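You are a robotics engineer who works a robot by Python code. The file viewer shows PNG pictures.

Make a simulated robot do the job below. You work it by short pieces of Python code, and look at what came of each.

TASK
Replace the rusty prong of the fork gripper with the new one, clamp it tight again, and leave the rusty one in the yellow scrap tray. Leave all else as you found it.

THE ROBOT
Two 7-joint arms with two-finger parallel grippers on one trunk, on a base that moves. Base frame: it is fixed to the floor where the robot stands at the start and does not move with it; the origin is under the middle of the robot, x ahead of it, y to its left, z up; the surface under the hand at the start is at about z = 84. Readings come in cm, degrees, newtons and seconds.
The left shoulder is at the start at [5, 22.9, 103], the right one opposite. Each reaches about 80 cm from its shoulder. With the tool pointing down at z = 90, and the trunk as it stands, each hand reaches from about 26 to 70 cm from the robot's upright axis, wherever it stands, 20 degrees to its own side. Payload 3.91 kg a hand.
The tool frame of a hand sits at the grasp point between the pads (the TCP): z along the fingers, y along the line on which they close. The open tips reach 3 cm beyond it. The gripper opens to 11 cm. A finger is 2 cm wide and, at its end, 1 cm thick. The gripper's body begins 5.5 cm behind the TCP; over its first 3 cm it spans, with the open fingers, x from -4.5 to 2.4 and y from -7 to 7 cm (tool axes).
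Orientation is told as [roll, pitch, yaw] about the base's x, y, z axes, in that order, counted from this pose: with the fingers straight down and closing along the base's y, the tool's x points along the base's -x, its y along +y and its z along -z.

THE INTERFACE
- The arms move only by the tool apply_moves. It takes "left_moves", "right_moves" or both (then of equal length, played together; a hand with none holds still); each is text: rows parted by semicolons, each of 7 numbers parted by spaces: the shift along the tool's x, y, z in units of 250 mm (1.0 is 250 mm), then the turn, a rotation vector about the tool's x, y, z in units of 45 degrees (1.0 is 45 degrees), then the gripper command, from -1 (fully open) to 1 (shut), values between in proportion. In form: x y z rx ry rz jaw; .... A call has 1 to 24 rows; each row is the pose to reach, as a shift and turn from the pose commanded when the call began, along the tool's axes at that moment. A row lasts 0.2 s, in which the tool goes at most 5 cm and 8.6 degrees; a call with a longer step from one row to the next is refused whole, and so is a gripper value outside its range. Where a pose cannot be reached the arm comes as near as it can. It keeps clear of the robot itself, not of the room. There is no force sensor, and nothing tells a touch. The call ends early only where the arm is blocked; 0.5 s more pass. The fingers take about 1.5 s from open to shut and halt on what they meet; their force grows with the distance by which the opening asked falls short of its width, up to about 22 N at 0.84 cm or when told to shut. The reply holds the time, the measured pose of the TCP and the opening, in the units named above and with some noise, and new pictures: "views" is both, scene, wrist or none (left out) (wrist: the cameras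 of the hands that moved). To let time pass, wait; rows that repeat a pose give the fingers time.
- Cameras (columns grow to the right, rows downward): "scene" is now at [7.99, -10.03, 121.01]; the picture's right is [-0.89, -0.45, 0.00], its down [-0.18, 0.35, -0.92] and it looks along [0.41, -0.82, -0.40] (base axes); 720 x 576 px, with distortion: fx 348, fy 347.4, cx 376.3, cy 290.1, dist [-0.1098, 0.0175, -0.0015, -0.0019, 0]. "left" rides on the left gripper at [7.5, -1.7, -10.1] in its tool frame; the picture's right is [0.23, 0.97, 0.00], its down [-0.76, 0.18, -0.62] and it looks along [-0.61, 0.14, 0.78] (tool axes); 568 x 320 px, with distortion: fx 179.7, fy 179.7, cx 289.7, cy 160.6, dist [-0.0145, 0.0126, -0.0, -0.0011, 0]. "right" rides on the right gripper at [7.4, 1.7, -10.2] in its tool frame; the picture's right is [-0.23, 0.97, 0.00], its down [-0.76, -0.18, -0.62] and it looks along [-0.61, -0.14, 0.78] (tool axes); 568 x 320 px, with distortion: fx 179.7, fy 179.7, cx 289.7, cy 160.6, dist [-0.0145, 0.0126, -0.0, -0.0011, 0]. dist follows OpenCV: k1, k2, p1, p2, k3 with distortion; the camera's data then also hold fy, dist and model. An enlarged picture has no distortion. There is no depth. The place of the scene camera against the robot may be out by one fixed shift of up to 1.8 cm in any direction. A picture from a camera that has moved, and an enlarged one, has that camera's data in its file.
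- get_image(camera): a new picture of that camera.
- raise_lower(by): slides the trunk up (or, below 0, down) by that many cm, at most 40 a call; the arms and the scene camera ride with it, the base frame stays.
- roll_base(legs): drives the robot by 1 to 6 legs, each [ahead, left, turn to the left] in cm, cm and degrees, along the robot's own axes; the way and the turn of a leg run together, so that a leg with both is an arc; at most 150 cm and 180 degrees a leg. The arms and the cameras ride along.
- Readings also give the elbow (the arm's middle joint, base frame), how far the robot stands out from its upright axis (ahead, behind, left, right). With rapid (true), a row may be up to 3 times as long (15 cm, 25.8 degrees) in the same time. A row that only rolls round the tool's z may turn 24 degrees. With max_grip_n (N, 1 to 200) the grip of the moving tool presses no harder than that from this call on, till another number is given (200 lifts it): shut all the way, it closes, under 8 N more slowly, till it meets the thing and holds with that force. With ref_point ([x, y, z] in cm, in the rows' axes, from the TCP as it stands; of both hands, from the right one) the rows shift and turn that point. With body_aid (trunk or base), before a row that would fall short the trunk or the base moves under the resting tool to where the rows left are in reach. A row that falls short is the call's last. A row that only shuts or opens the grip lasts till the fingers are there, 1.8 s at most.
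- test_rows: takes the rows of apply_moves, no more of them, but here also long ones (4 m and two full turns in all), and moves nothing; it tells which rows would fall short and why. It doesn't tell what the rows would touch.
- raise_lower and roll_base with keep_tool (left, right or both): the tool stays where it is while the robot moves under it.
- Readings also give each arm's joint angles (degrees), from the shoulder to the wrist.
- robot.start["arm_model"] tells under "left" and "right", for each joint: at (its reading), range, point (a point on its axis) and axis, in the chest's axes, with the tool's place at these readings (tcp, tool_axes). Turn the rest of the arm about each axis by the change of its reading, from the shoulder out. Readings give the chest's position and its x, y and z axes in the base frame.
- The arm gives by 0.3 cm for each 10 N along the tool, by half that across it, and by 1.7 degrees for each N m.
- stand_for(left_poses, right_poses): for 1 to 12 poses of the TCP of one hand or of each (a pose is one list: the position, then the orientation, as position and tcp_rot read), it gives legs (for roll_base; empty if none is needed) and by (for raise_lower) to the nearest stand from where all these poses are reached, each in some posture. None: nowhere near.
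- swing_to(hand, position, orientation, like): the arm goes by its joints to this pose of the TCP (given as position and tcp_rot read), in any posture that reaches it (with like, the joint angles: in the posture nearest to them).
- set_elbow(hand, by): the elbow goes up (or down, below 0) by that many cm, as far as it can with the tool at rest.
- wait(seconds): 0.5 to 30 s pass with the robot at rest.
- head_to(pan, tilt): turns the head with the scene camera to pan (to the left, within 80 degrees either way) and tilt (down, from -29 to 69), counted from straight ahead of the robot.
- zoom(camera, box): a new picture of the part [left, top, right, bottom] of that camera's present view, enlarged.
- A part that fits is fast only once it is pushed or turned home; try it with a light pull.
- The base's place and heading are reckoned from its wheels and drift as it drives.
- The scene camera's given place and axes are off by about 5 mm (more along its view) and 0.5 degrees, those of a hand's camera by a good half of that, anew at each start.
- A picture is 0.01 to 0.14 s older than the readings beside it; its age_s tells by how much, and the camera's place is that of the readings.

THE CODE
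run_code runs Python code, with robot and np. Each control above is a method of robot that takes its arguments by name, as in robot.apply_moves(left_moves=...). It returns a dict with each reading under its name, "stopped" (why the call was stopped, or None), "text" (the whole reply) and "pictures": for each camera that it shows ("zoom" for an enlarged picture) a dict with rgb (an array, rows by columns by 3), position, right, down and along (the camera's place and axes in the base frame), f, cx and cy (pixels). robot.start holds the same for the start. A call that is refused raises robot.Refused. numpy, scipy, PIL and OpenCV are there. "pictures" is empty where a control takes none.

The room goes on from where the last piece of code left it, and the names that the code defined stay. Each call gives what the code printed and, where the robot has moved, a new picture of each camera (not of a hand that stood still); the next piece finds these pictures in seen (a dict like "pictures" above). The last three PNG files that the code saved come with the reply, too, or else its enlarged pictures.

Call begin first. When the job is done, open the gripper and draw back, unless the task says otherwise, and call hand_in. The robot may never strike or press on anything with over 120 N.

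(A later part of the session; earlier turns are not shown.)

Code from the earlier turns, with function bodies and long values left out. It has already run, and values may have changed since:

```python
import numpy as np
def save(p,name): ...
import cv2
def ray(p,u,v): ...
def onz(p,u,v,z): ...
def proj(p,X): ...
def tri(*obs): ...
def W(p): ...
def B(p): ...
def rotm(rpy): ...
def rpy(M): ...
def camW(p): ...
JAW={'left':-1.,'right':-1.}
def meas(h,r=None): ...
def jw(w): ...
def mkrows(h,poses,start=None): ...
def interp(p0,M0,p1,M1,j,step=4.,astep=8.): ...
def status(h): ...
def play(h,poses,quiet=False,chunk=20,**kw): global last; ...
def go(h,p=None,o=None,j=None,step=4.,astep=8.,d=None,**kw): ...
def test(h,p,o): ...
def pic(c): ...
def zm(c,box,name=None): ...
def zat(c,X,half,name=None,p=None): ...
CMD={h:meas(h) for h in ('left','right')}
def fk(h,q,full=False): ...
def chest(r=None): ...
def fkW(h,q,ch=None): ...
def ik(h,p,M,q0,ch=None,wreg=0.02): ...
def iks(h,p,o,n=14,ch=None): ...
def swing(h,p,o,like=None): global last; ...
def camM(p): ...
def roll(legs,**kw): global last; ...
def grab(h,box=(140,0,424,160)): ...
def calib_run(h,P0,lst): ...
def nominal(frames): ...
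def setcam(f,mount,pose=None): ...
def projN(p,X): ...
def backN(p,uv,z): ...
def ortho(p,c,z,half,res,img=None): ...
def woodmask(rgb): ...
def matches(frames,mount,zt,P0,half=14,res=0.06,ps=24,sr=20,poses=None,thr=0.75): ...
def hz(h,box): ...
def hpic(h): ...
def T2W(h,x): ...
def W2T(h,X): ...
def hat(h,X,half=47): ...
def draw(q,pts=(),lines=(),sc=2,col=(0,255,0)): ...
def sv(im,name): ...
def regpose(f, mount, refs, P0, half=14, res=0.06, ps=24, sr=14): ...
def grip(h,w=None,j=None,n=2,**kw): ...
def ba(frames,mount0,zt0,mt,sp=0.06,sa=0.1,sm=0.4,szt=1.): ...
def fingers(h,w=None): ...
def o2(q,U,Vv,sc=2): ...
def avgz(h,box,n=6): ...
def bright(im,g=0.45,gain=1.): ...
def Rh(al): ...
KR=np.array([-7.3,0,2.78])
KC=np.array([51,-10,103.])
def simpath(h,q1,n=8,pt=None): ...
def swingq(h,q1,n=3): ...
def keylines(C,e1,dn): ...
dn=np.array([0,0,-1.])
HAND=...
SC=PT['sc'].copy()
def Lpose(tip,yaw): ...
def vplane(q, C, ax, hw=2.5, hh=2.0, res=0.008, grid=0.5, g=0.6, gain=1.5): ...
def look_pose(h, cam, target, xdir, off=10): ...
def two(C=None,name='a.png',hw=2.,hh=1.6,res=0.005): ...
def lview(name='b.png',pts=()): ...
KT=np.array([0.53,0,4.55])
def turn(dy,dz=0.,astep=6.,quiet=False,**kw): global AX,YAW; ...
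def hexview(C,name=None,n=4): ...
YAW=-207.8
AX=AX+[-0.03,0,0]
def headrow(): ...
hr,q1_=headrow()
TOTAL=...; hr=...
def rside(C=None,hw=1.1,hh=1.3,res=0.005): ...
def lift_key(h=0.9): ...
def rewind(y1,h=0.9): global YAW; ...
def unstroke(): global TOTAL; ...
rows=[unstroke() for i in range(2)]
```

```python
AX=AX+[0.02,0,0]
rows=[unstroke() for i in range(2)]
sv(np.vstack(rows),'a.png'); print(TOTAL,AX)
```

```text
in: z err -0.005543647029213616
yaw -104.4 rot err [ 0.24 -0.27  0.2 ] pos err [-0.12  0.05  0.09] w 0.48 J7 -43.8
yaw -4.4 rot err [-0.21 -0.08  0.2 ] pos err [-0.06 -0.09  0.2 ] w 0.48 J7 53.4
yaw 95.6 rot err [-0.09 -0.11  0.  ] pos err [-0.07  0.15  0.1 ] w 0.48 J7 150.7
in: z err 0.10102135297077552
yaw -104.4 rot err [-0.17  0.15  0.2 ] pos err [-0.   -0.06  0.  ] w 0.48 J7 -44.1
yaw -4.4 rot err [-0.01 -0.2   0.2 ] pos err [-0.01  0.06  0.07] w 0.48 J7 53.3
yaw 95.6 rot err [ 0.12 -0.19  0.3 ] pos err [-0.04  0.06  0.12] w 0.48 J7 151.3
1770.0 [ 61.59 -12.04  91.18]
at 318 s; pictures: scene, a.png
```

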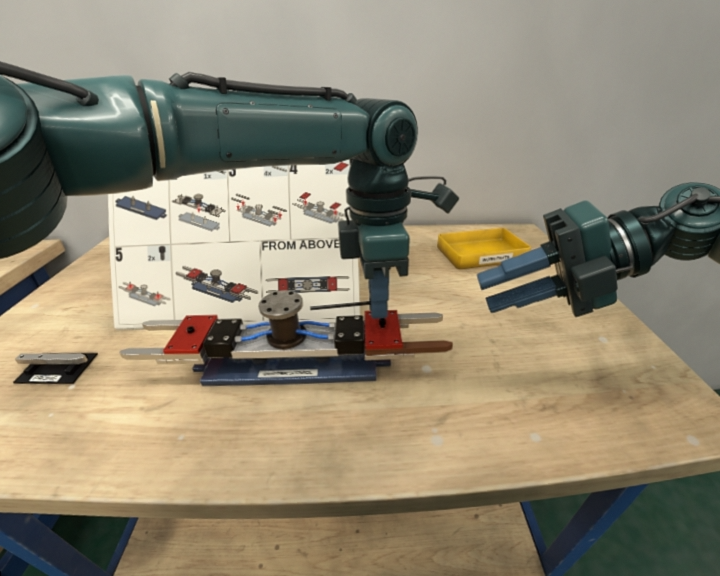

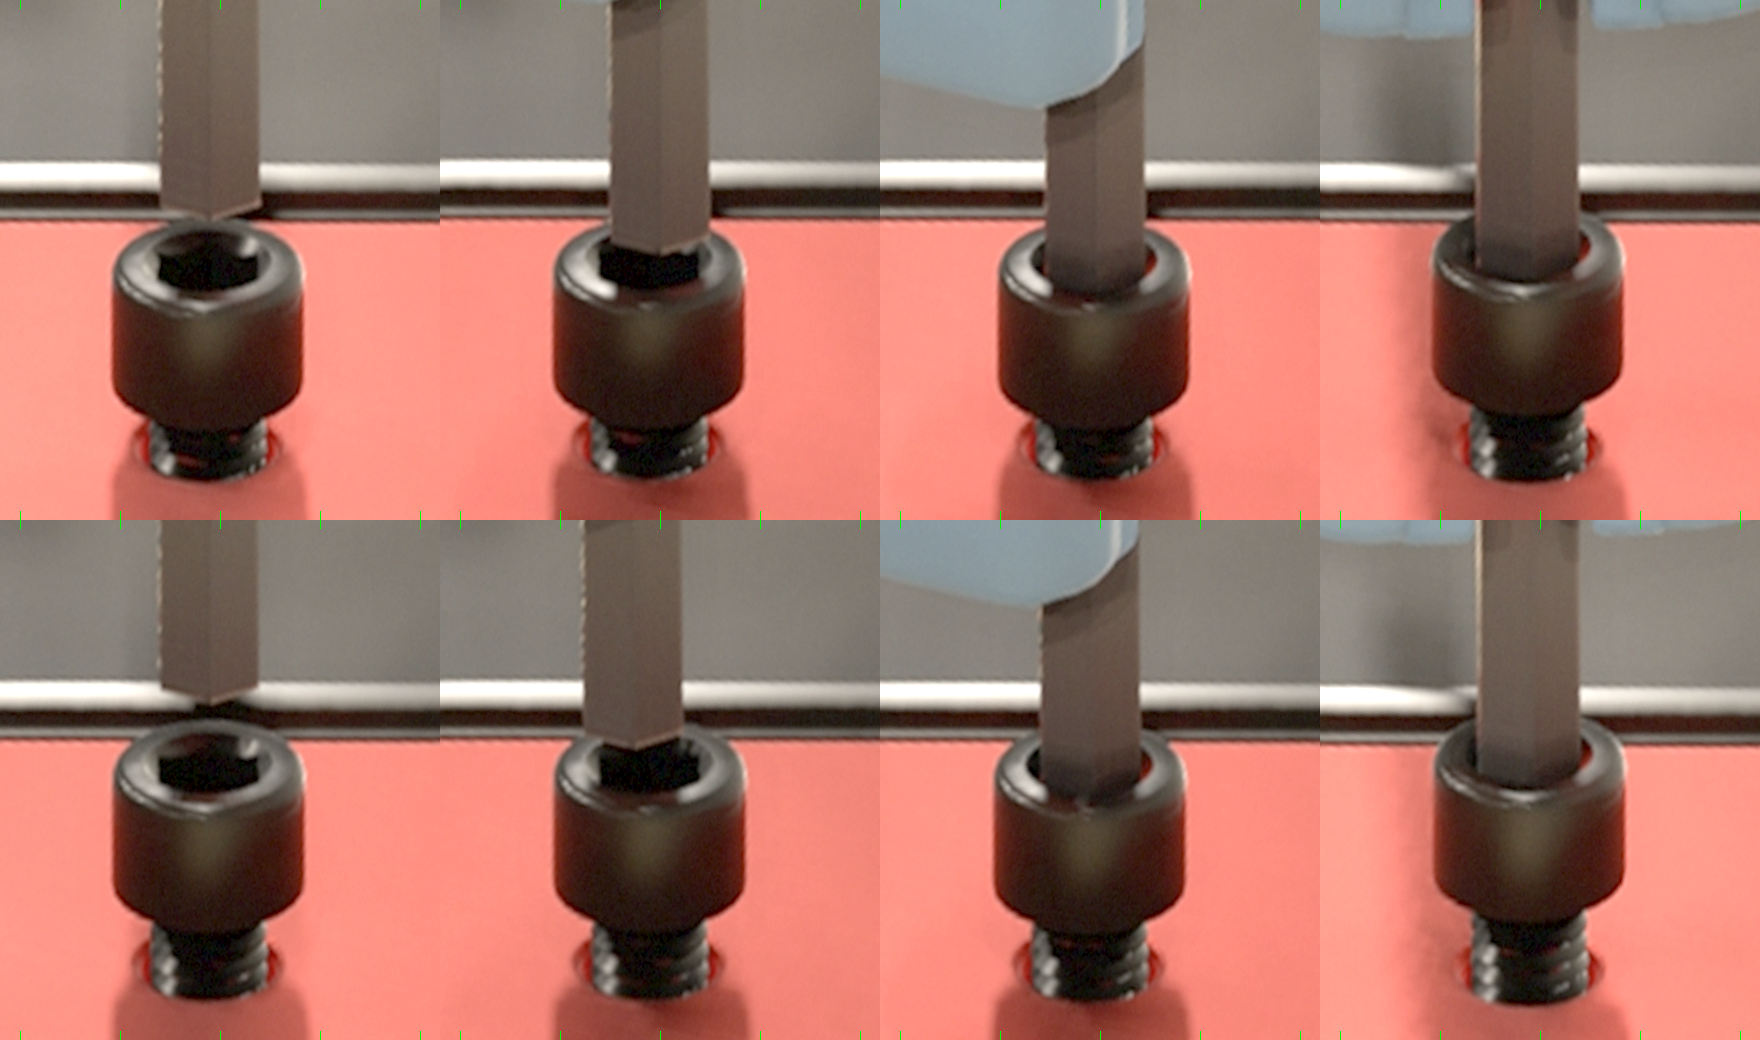

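```python
rows=[unstroke()]
sv(np.vstack(rows),'a.png'); print(TOTAL,AX)
```

```text
in: z err 0.047586352970768075
yaw -104.4 rot err [ 0.27 -0.17 -0.1 ] pos err [-0.01 -0.04  0.1 ] w 0.48 J7 -43.7
yaw -4.4 rot err [ 0.08 -0.21  0.1 ] pos err [-0.02  0.03  0.09] w 0.48 J7 53.3
yaw 95.6 rot err [ 0.13 -0.29  0.2 ] pos err [-0.03 -0.04 -0.08] w 0.48 J7 151.6
2070.0 [ 61.59 -12.04  91.27]
at 342 s; pictures: scene, a.png
```

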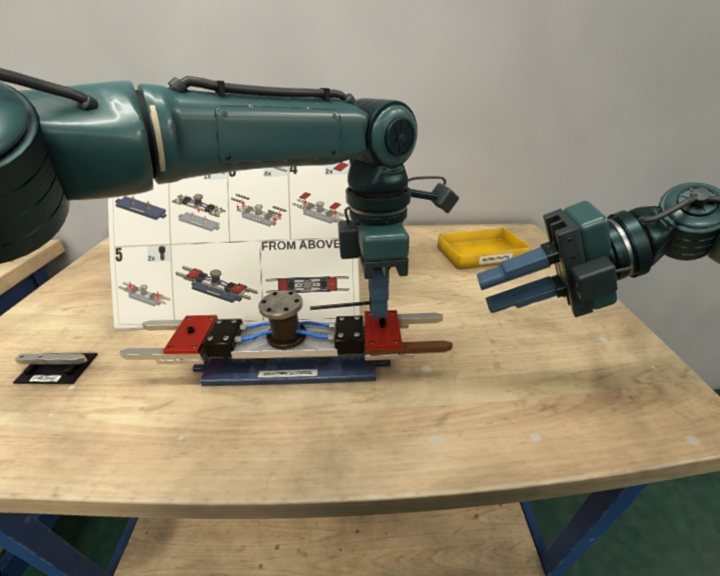

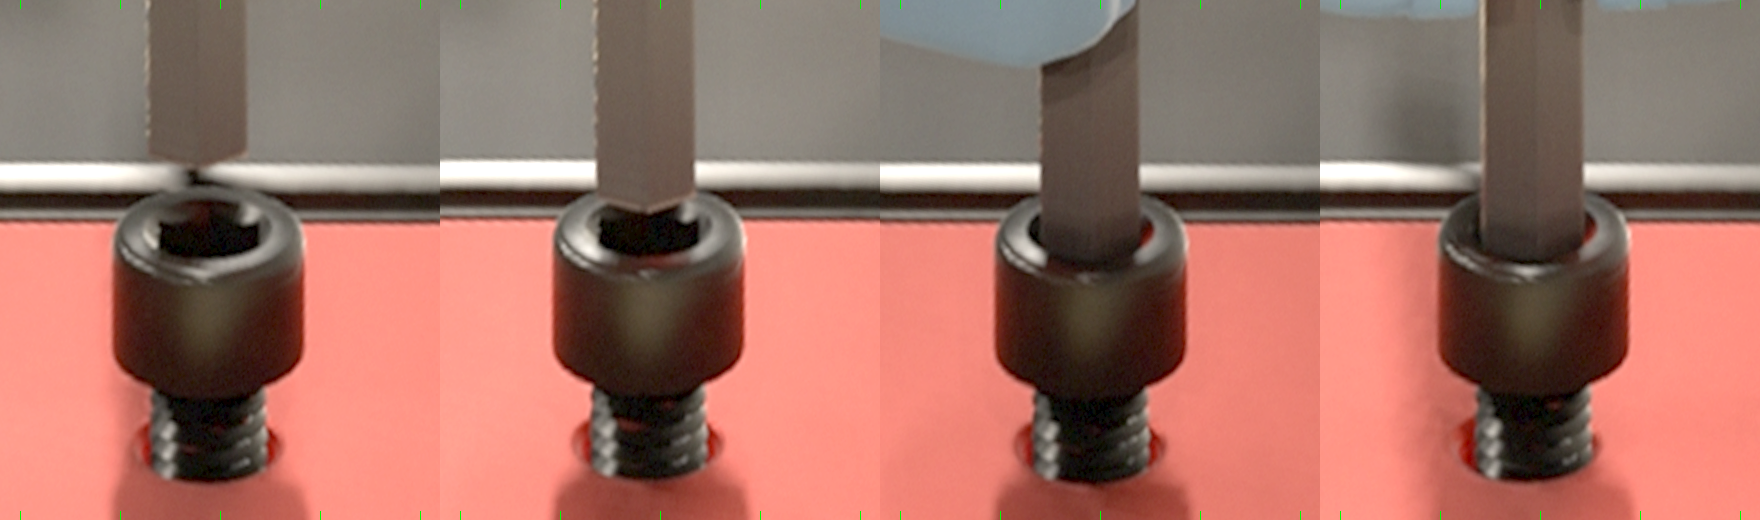

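```python
turn(-3.4,quiet=True); lift_key(1.0); a=rside()
go('left',d=[0,0,3],step=1.5,quiet=True)
LOOSE=dict(AX=AX.copy(),TOTAL=TOTAL)
go('left',*Lpose(AX+[0,0,4],-15),quiet=True)
b=rside(); sv(np.hstack([a,b]),'a.png')
ROBS=(CMD['right'][0].copy(),CMD['right'][1].copy())
go('left',HAND['L'][0]+[3,0,0],HAND['L'][1],step=3,quiet=True)
go('left',HAND['L'][0],HAND['L'][1],step=1)
go('right',HAND['R'][0]-HAND['R'][1][:,2]*8,HAND['R'][1],step=2,quiet=True)
go('right',HAND['R'][0]-HAND['R'][1][:,2]*1.5,step=2)
q=hz('right',[235,90,335,146]); 
Ck=T2W('left',KT-[0,0,3.27]); 
sv(draw(q,lines=fingers('right')+keylines(Ck,-CMD['left'][1][:,0],dn)),'b.png')
```

```text
left at [ 51.25 -10.14 104.31] rpy [ -0.1   0.1 -15. ] err [-0.12  0.03  0.11] 0.1deg w 0.48 J [122.5, 9.8, -94.4, 83.8, 121.8, -94.8, 59.0] t 349.8
right at [ 56.74 -15.99 102.93] rpy [-90.   0. 165.] err [-0.2   0.03 -0.07] 0.0deg w 2.48 J [89.3, 60.9, -89.6, 114.0, -0.4, 21.8, -0.1] t 352.3
at 352 s; pictures: scene, right, left, a.png, b.png
```

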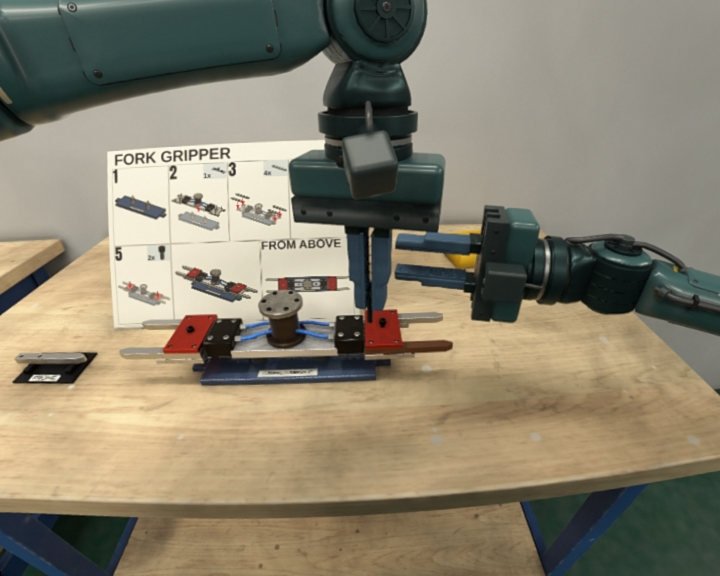

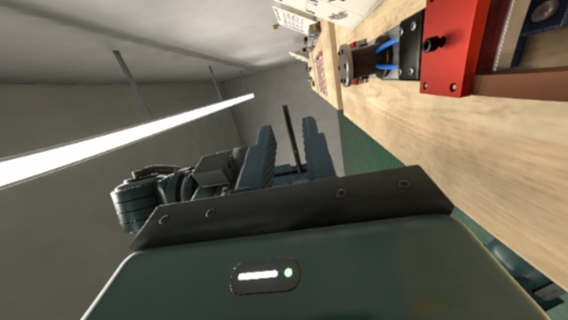

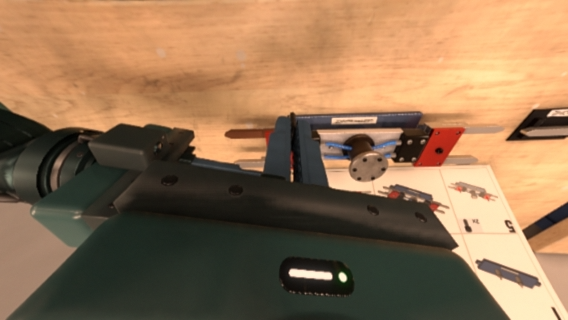

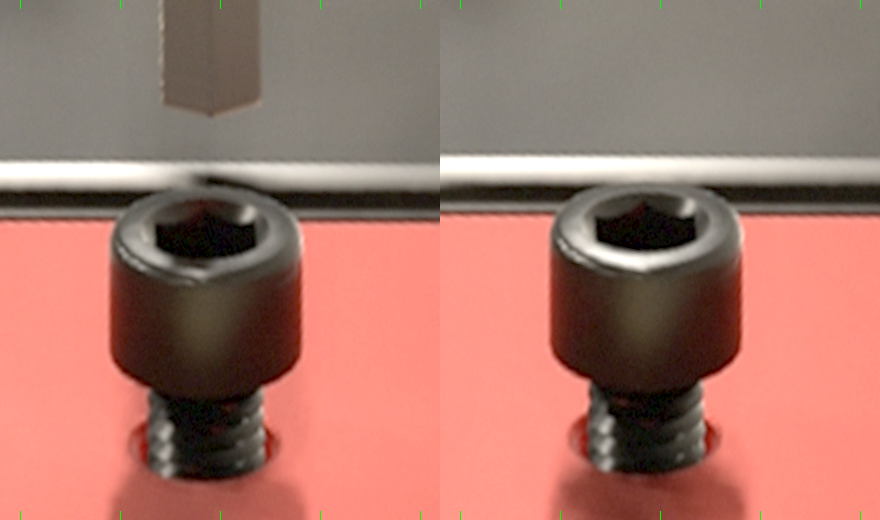

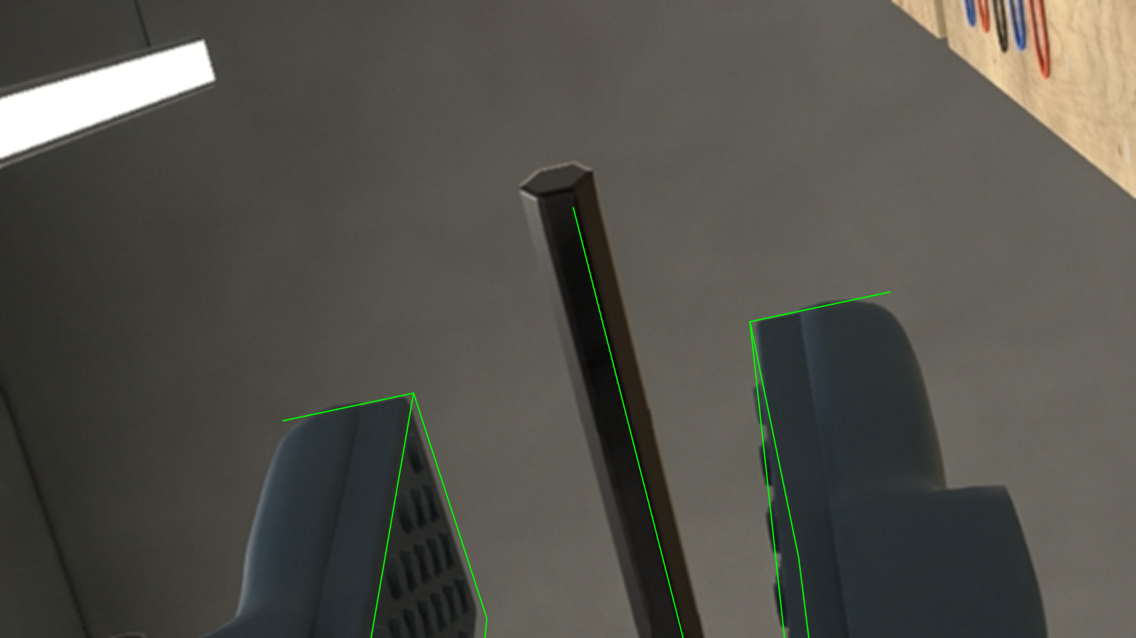

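```python
go('right',HAND['R'][0],HAND['R'][1],step=0.5)
q=hz('right',[230,90,350,190]); sv(draw(q,lines=fingers('right')+keylines(T2W('right',KR),CMD['right'][1][:,0],dn)),'a.png')
s=zat('scene',KC+[6,-2,0],40,'b.png')
```

```text
right at [ 57.33 -14.48 103.07] rpy [-90.   0. 165.] err [-0.01  0.09  0.07] 0.0deg w 2.48 J [89.4, 58.0, -89.6, 112.9, -0.6, 20.0, 0.3] t 353.5
at 353 s; pictures: scene, right, a.png, b.png
```

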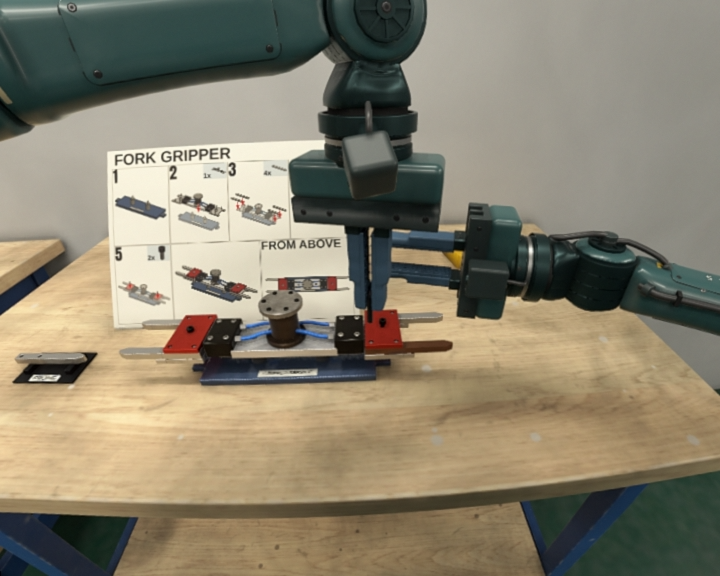

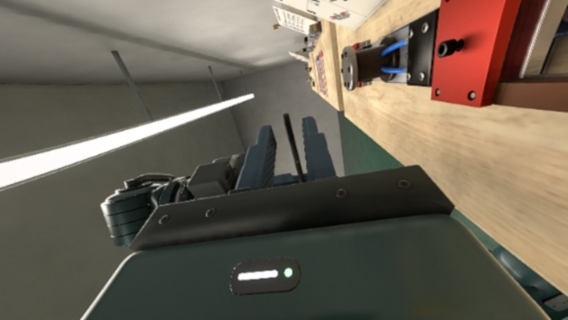

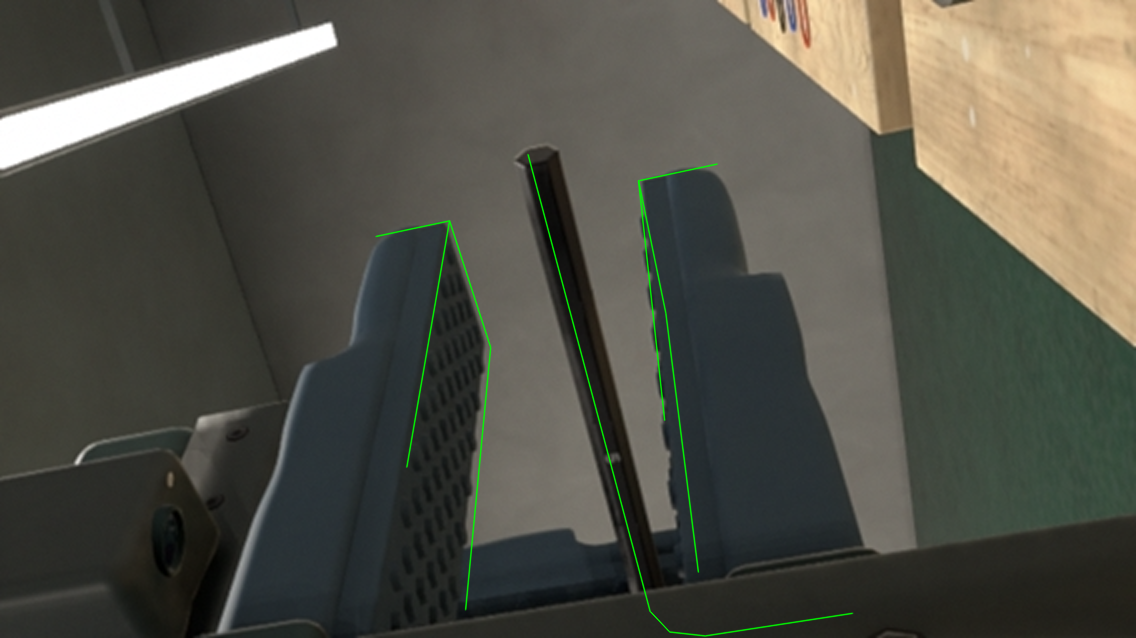

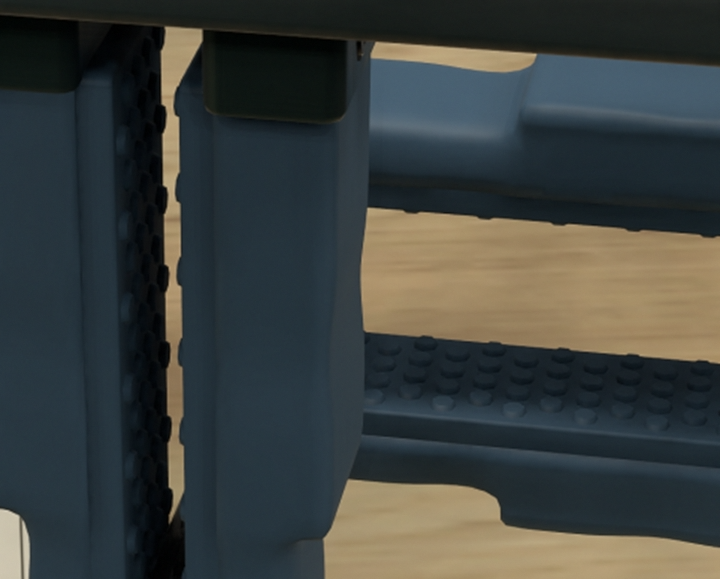

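```python
go('right',CMD['right'][0]+CMD['right'][1]@np.array([0,0.1,0.04]),quiet=True)
grip('right',1.0,quiet=True); grip('right',j=1,n=4)
grip('left',2.5,n=4)
go('left',d=[0,0,5],step=1.5,quiet=True)
q=hz('right',[230,90,350,190]); sv(draw(q,lines=fingers('right')+keylines(T2W('right',KR),CMD['right'][1][:,0],dn)),'a.png')
s=zat('scene',KC+[2,0,-1],70,'b.png')
go('left',[52,20,108],step=4)
```

```text
right at [ 57.39 -14.52 102.93] rpy [-90.   0. 165.] err [0.05 0.01 0.03] 0.0deg w 0.48 J [89.2, 58.0, -89.5, 112.9, -0.6, 20.0, 0.1] t 356.2
left at [ 51.26 -10.14 104.31] rpy [ -0.1   0.1 -15. ] err [-0.11  0.03  0.11] 0.1deg w 2.45 J [122.5, 9.8, -94.4, 83.8, 121.7, -94.8, 59.0] t 357.6
left at [ 51.91  20.18 107.92] rpy [ -0.2   0.1 -15.1] err [-0.09  0.18 -0.08] 0.2deg w 2.45 J [131.1, 53.4, -101.1, 95.5, 117.0, -109.5, 29.2] t 360.9
at 361 s; pictures: scene, right, left, a.png, b.png
```

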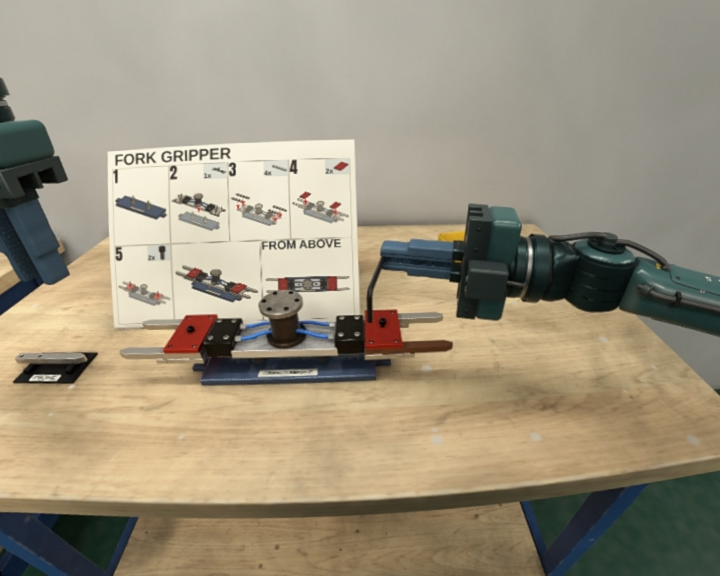

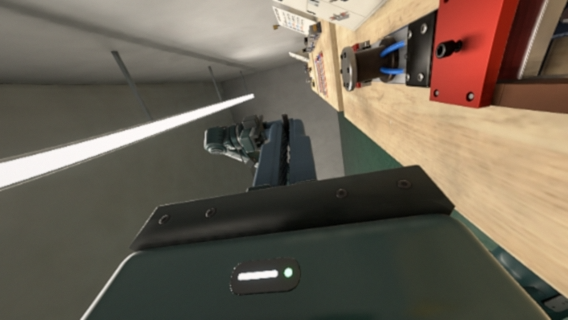

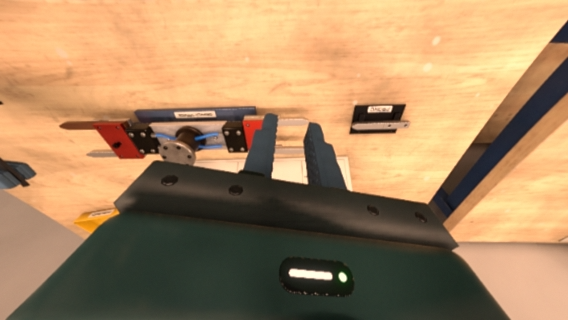

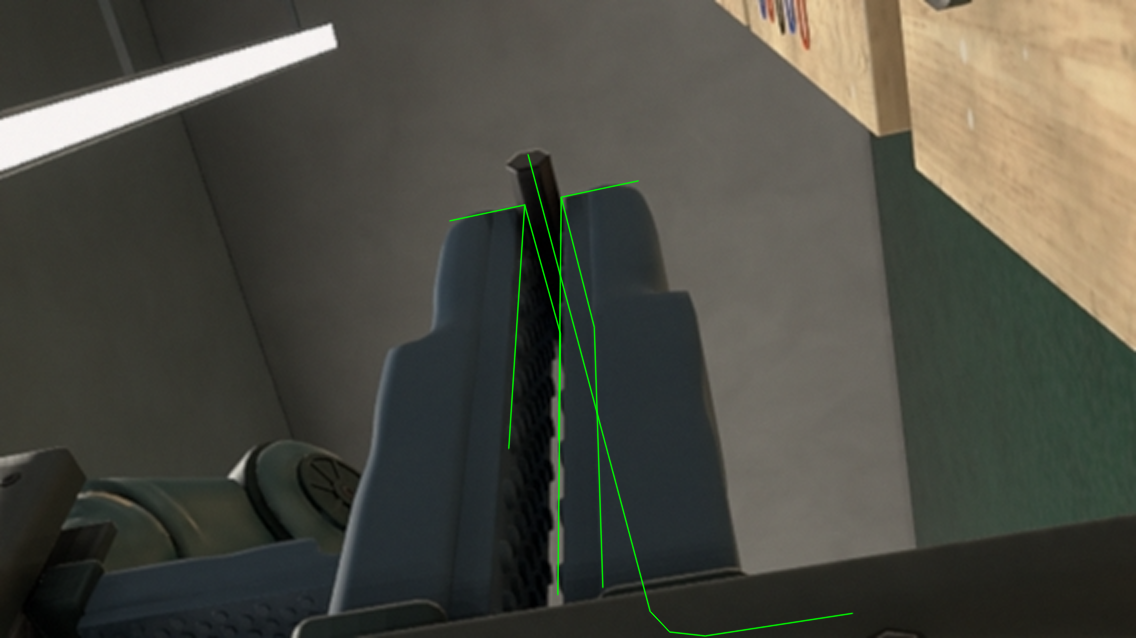

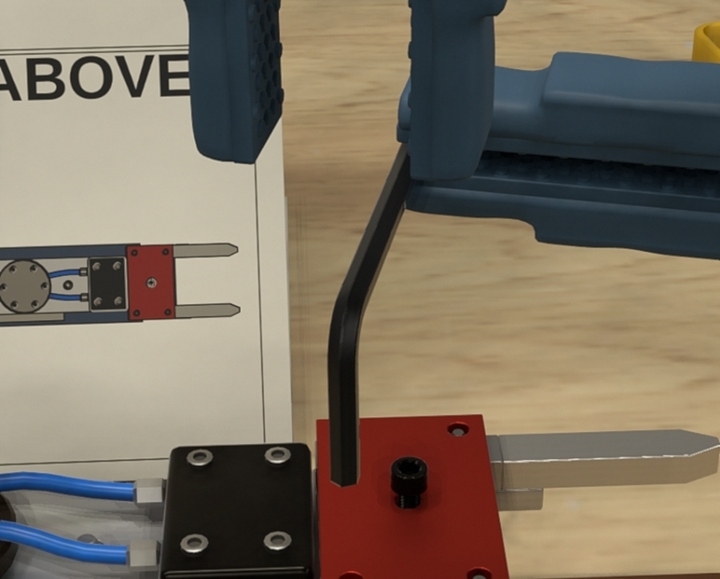

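```python
go('right',[57,-22,106],step=3,quiet=True)
go('right',[62,-38,100],[0,0,165],step=3)
go('right',[62,-38,88.5],step=2)
s=zat('scene',[58,-38,85],60,'a.png')
```

```text
right at [ 61.91 -37.97  99.99] rpy [  0.1   0.2 165. ] err [-0.09  0.03 -0.01] 0.2deg w 0.48 J [128.5, 42.9, -123.2, 79.8, -62.7, 90.4, 44.0] t 364.7
right at [ 62.03 -37.9   88.56] rpy [  0.    0.2 165.1] err [0.03 0.1  0.06] 0.2deg w 0.48 J [116.9, 46.1, -123.9, 86.3, -70.5, 77.9, 47.7] t 366.3
at 366 s; pictures: scene, right, a.png
```

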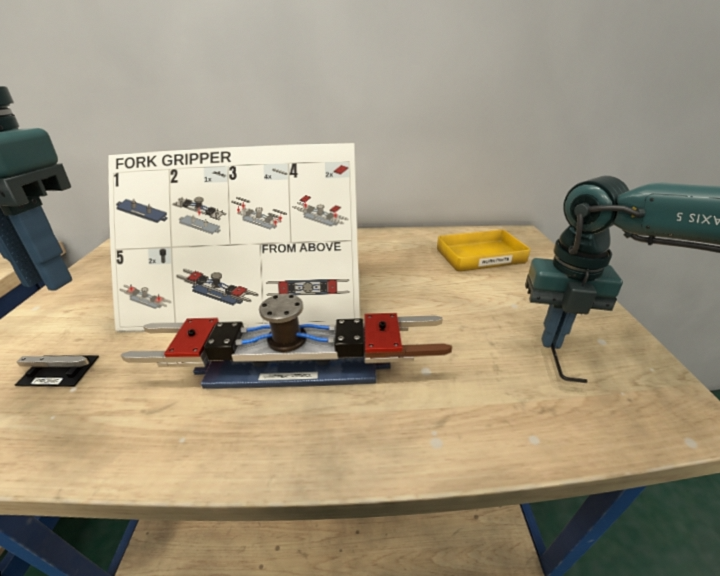

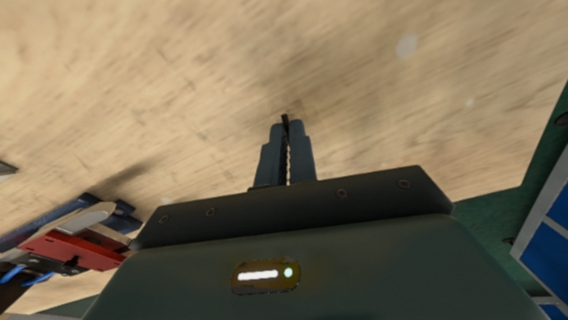

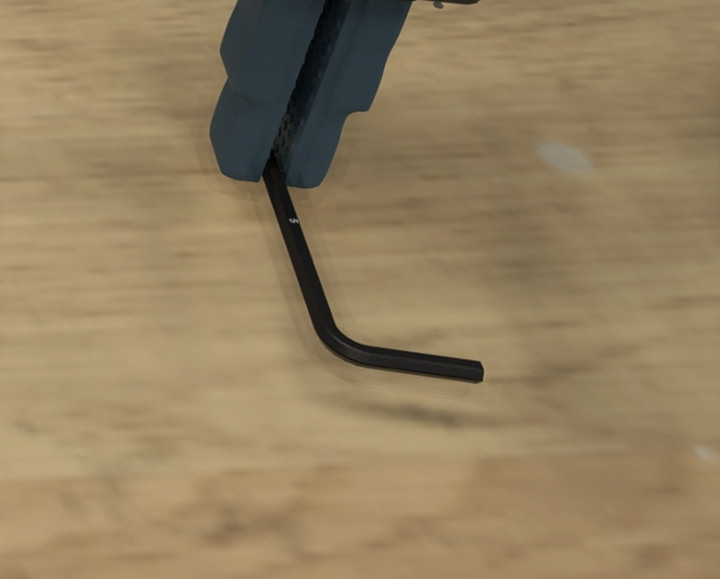

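```python
go('right',[62,-38,87.3],step=0.5,quiet=True)
go('right',[62,-38,87.05],step=0.15)
grip('right',1.2,n=3,quiet=True); grip('right',2.2,n=2,quiet=True)
KEYPARK=(CMD['right'][0].copy(),CMD['right'][1].copy())
KEYPARKIM=hz('right',[230,90,350,190]); save(KEYPARKIM,'b.png')
go('right',d=[0,0,2],step=1,quiet=True)
go('right',[62,-36,99],j=jw(9),step=3)
s=zat('scene',[58,-38,85],60,'a.png')
```

```text
right at [ 62.11 -37.96  86.96] rpy [ -0.1   0.2 165. ] err [ 0.11  0.04 -0.09] 0.2deg w 0.48 J [115.2, 46.2, -124.2, 86.5, -71.5, 76.2, 47.9] t 367.9
right at [ 61.95 -35.88  98.97] rpy [ -0.1   0.2 165. ] err [-0.05  0.12 -0.03] 0.2deg w 9.0 J [124.4, 42.5, -117.8, 81.3, -65.2, 90.7, 47.8] t 371.8
at 372 s; pictures: scene, right, b.png, a.png
```

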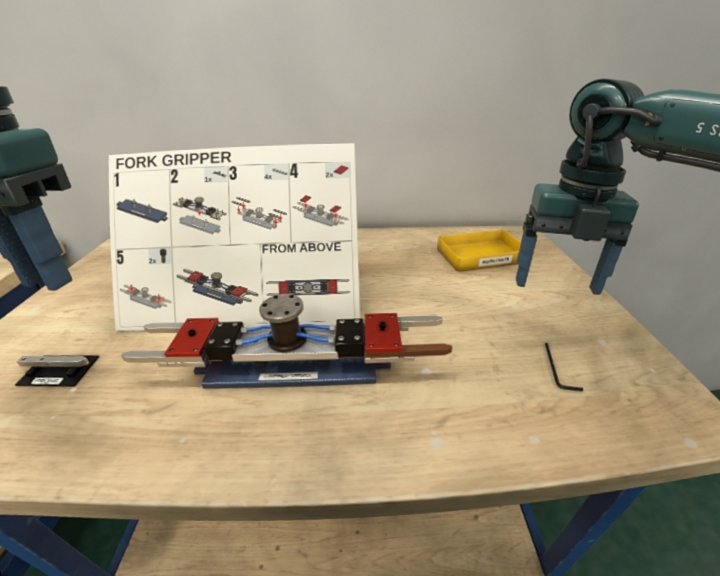

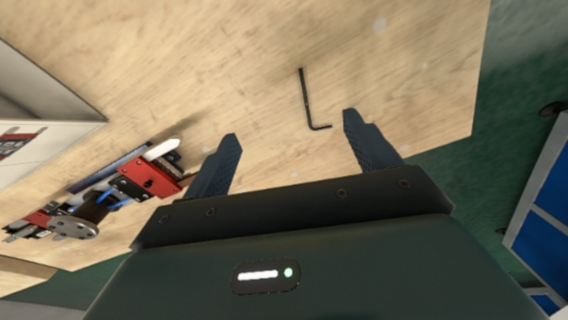

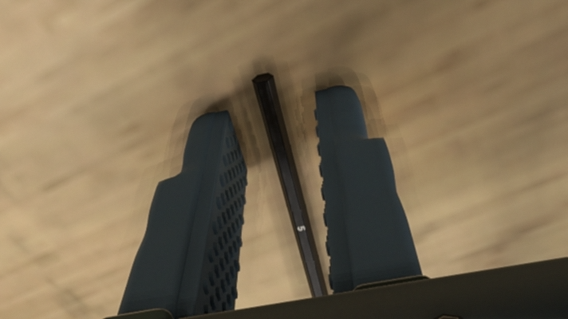

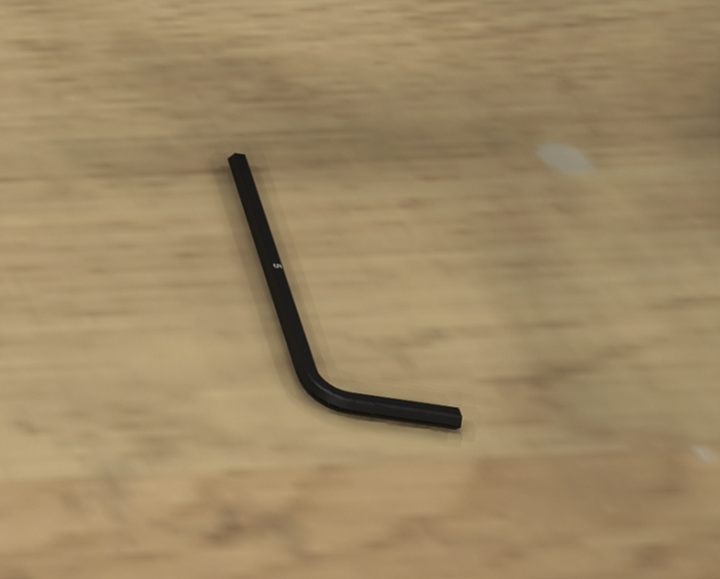

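```python
go('right',[61.65,-14,99],[0,0,89],j=jw(9),step=3)
go('right',[61.65,-12.1,95.5],step=1.5)
def oimg(q,C,half,res,g=0.7,gain=1.2,grid=1.):
    im,X=ortho(q,C,C[2],half,res); im=np.ascontiguousarray(bright(im,g,gain)); n=im.shape[0]
    for t in np.arange(-int(half/grid),int(half/grid)+1)*grid:
        k=int(round(n/2+t/res))
        for a,b in (((k,0),(k,8)),((k,n-9),(k,n)),((0,k),(8,k)),((n-9,k),(n,k))): cv2.line(im,a,b,(0,255,0),1)
    return im
CP=np.array([61.65,-12.1,90.5])
q=hat('right',CP,75); sv(draw(q,lines=fingers('right')),'a.png')
sv(oimg(q,CP,5,0.01),'b.png')
```

```text
right at [ 61.75 -14.02  98.91] rpy [ 0.1 -0.1 89.2] err [ 0.1  -0.02 -0.09] 0.2deg w 9.0 J [126.0, 11.1, -122.1, 73.1, -48.8, 81.3, 139.4] t 374.4
right at [ 61.62 -12.01  95.74] rpy [ 0.1  0.  89.2] err [-0.03  0.09  0.24] 0.2deg w 9.0 J [123.1, 8.5, -122.7, 73.7, -50.0, 77.5, 141.9] t 375.4
at 375 s; pictures: scene, right, a.png, b.png
```

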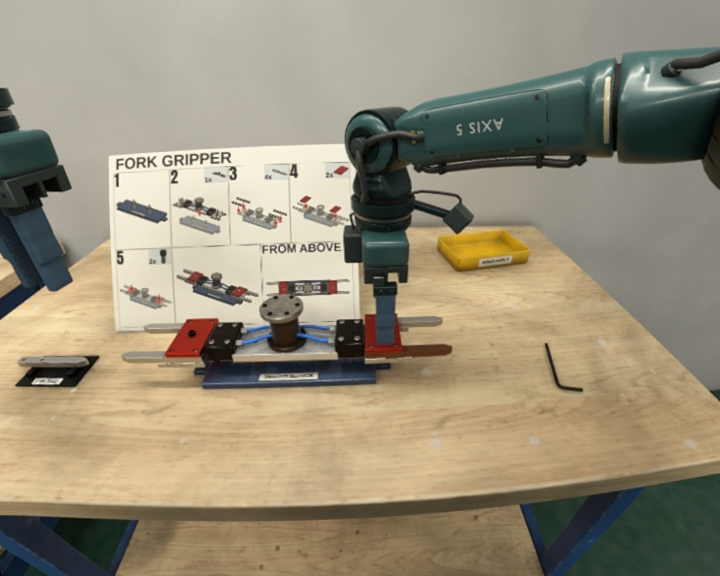

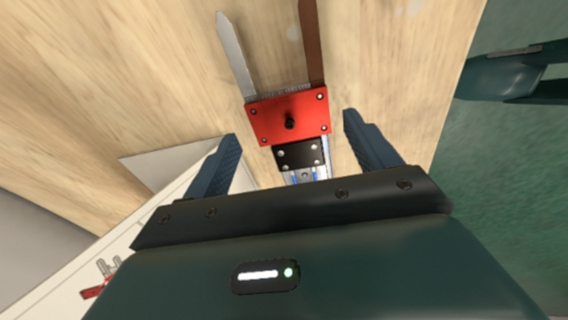

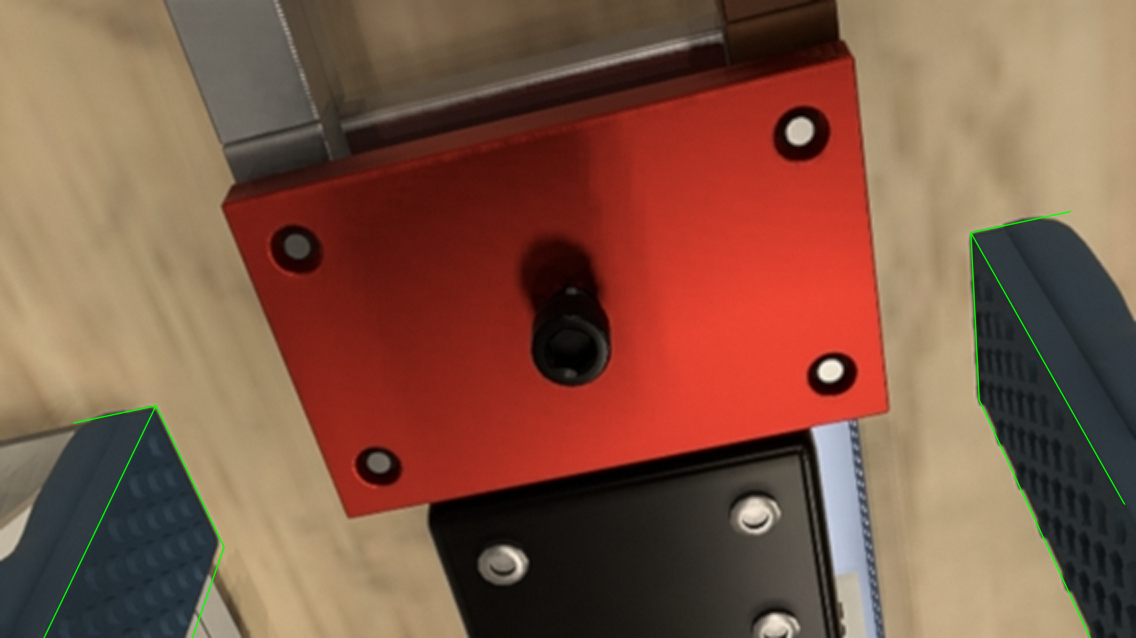

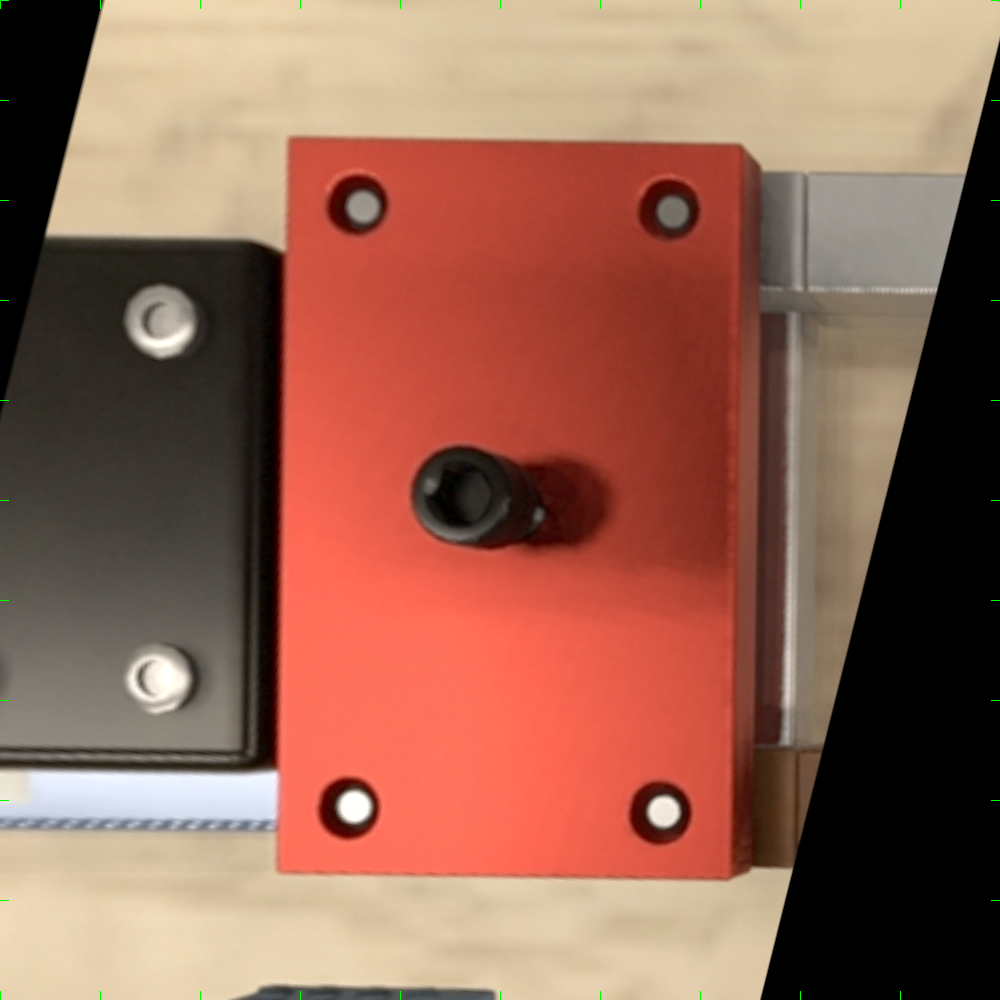

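```python
def blobs(q,Xs,r=0.25):
    out=[]
    for X in Xs:
        im,G=ortho(q,X,X[2],0.45,0.006); b=im[...,2].astype(float)/np.maximum(im[...,0].astype(float),20)
        m=(b>0.62)&(im[...,2]>25)
        n,lab,st,cen=cv2.connectedComponentsWithStats(m.astype(np.uint8)); k=1+np.argmax(st[1:,4])
        out.append(G[lab==k].mean(0))
    return np.array(out)
PINS=np.array([[58.54,-13.73,90.4],[58.59,-10.64,90.4],[64.53,-13.83,90.4],[64.58,-10.73,90.4]])
go('right',[61.57,-12.2,94.2],[0,0,89],j=jw(2.4),step=0.7); last=robot.wait(seconds=1.5)
for z in (94.0,93.8,93.65,93.5,93.4,93.3,93.2):
    go('right',[61.57,-12.2,z],step=0.2,quiet=True)
    q=hat('right',CP,80); P=blobs(q,PINS[[0,2]])
    print(z,'read',meas('right')[0],'pins mid',P.mean(0),'sep %.3f'%np.linalg.norm(P[0]-P[1]))
    if meas('right')[0][2]-z>0.3: break
s=zat('scene',CP,40,'a.png'); save(q,'b.png')
go('right',[61.57,-12.2,94.2],step=0.3)
```

```text
right at [ 61.53 -12.12  94.23] rpy [ 0.1  0.  89.1] err [-0.04  0.08  0.03] 0.1deg w 3.45 J [122.1, 8.9, -123.4, 75.0, -50.9, 75.7, 142.5] t 376.3
94.0 read [ 61.65 -12.11  94.11] pins mid [ 61.49 -13.75  90.4 ] sep 6.037
93.8 read [ 61.54 -12.31  93.79] pins mid [ 61.49 -13.74  90.4 ] sep 6.045
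93.65 read [ 61.71 -12.12  93.68] pins mid [ 61.49 -13.76  90.4 ] sep 6.019
93.5 read [ 61.66 -12.27  93.44] pins mid [ 61.51 -13.66  90.4 ] sep 6.052
93.4 read [ 61.66 -12.24  93.44] pins mid [ 61.5  -13.64  90.4 ] sep 6.026
93.3 read [ 61.66 -12.23  93.44] pins mid [ 61.48 -13.72  90.4 ] sep 5.978
93.2 read [ 61.66 -12.23  93.44] pins mid [ 61.46 -13.77  90.4 ] sep 5.934
right at [ 61.57 -12.11  94.21] rpy [ 0.1  0.  89.1] err [-0.    0.09  0.01] 0.1deg w 2.37 J [122.1, 8.9, -123.3, 75.1, -51.0, 75.6, 142.5] t 382.0
at 382 s; pictures: scene, right, a.png, b.png
```

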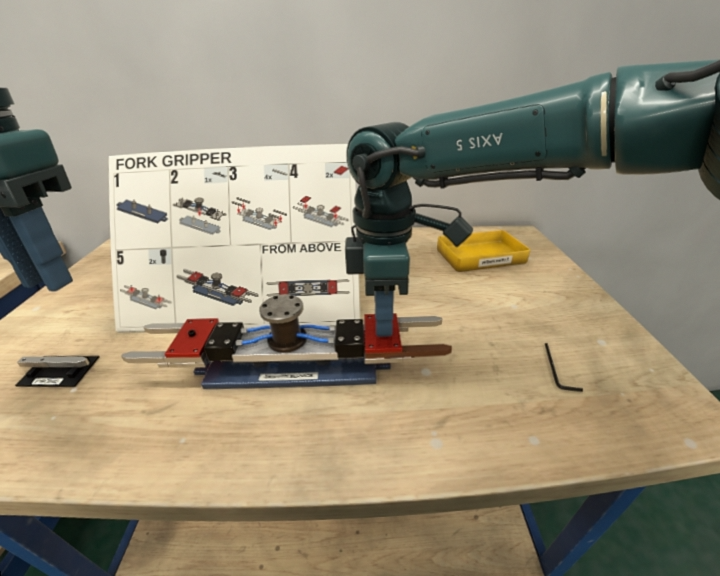

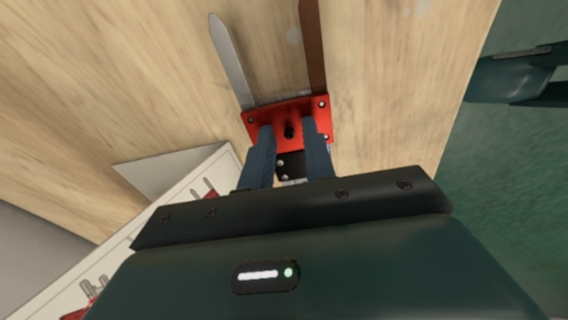

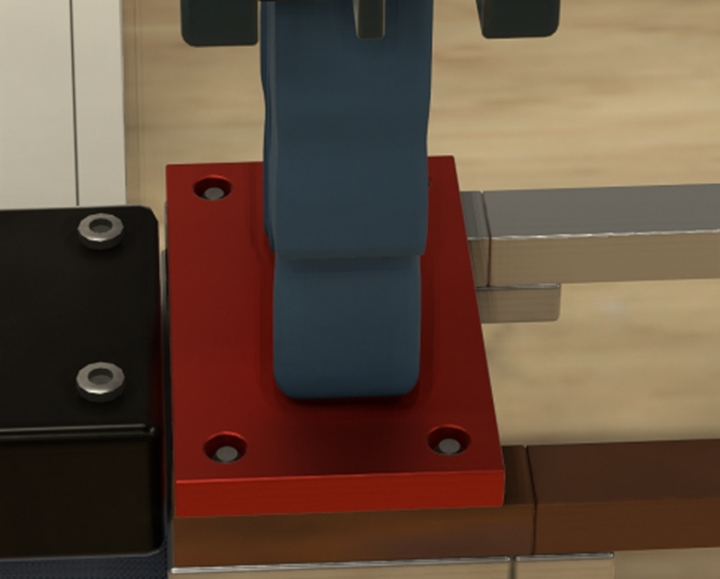

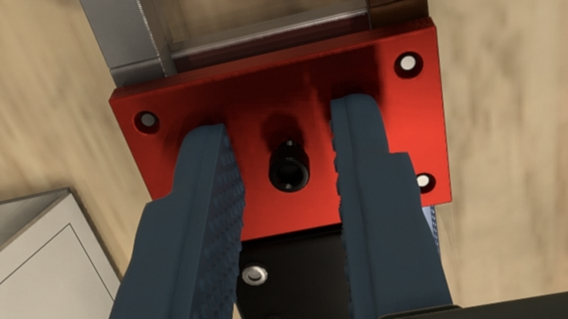

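```python
grip('right',8.6,n=5,quiet=True)
go('right',[61.55,-12.17,92.95],step=0.3)
q=hat('right',CP,75); sv(draw(q,lines=fingers('right')),'a.png')
grip('right',7.8,n=2,quiet=True)
grip('right',j=1,n=3,max_grip_n=14)
PLATE=(CMD['right'][0].copy(),CMD['right'][1].copy())
PLATEIM=hat('right',CP,75)
s0=zat('scene',CP+[-3,0,-0.5],40)
go('right',d=[0,0,0.3],step=0.08)
s1=zat('scene',CP+[-3,0,-0.5],40); sv(np.hstack([s0['rgb'],s1['rgb']]),'b.png')
```

```text
right at [ 61.58 -12.27  92.99] rpy [ 0.   0.  89.1] err [ 0.03 -0.1   0.04] 0.1deg w 8.63 J [121.1, 8.9, -123.9, 75.8, -51.7, 74.2, 142.9] t 385.3
right at [ 61.56 -12.26  92.99] rpy [ 0.   0.  89.1] err [ 0.01 -0.09  0.04] 0.1deg w 7.57 J [121.1, 8.9, -123.9, 75.8, -51.7, 74.2, 142.9] t 387.3
right at [ 61.47 -12.23  93.22] rpy [ 0.1  0.  89.1] err [-0.08 -0.06 -0.03] 0.1deg w 7.57 J [121.4, 8.9, -123.7, 75.7, -51.5, 74.5, 142.9] t 388.3
at 388 s; pictures: scene, right, a.png, b.png
```

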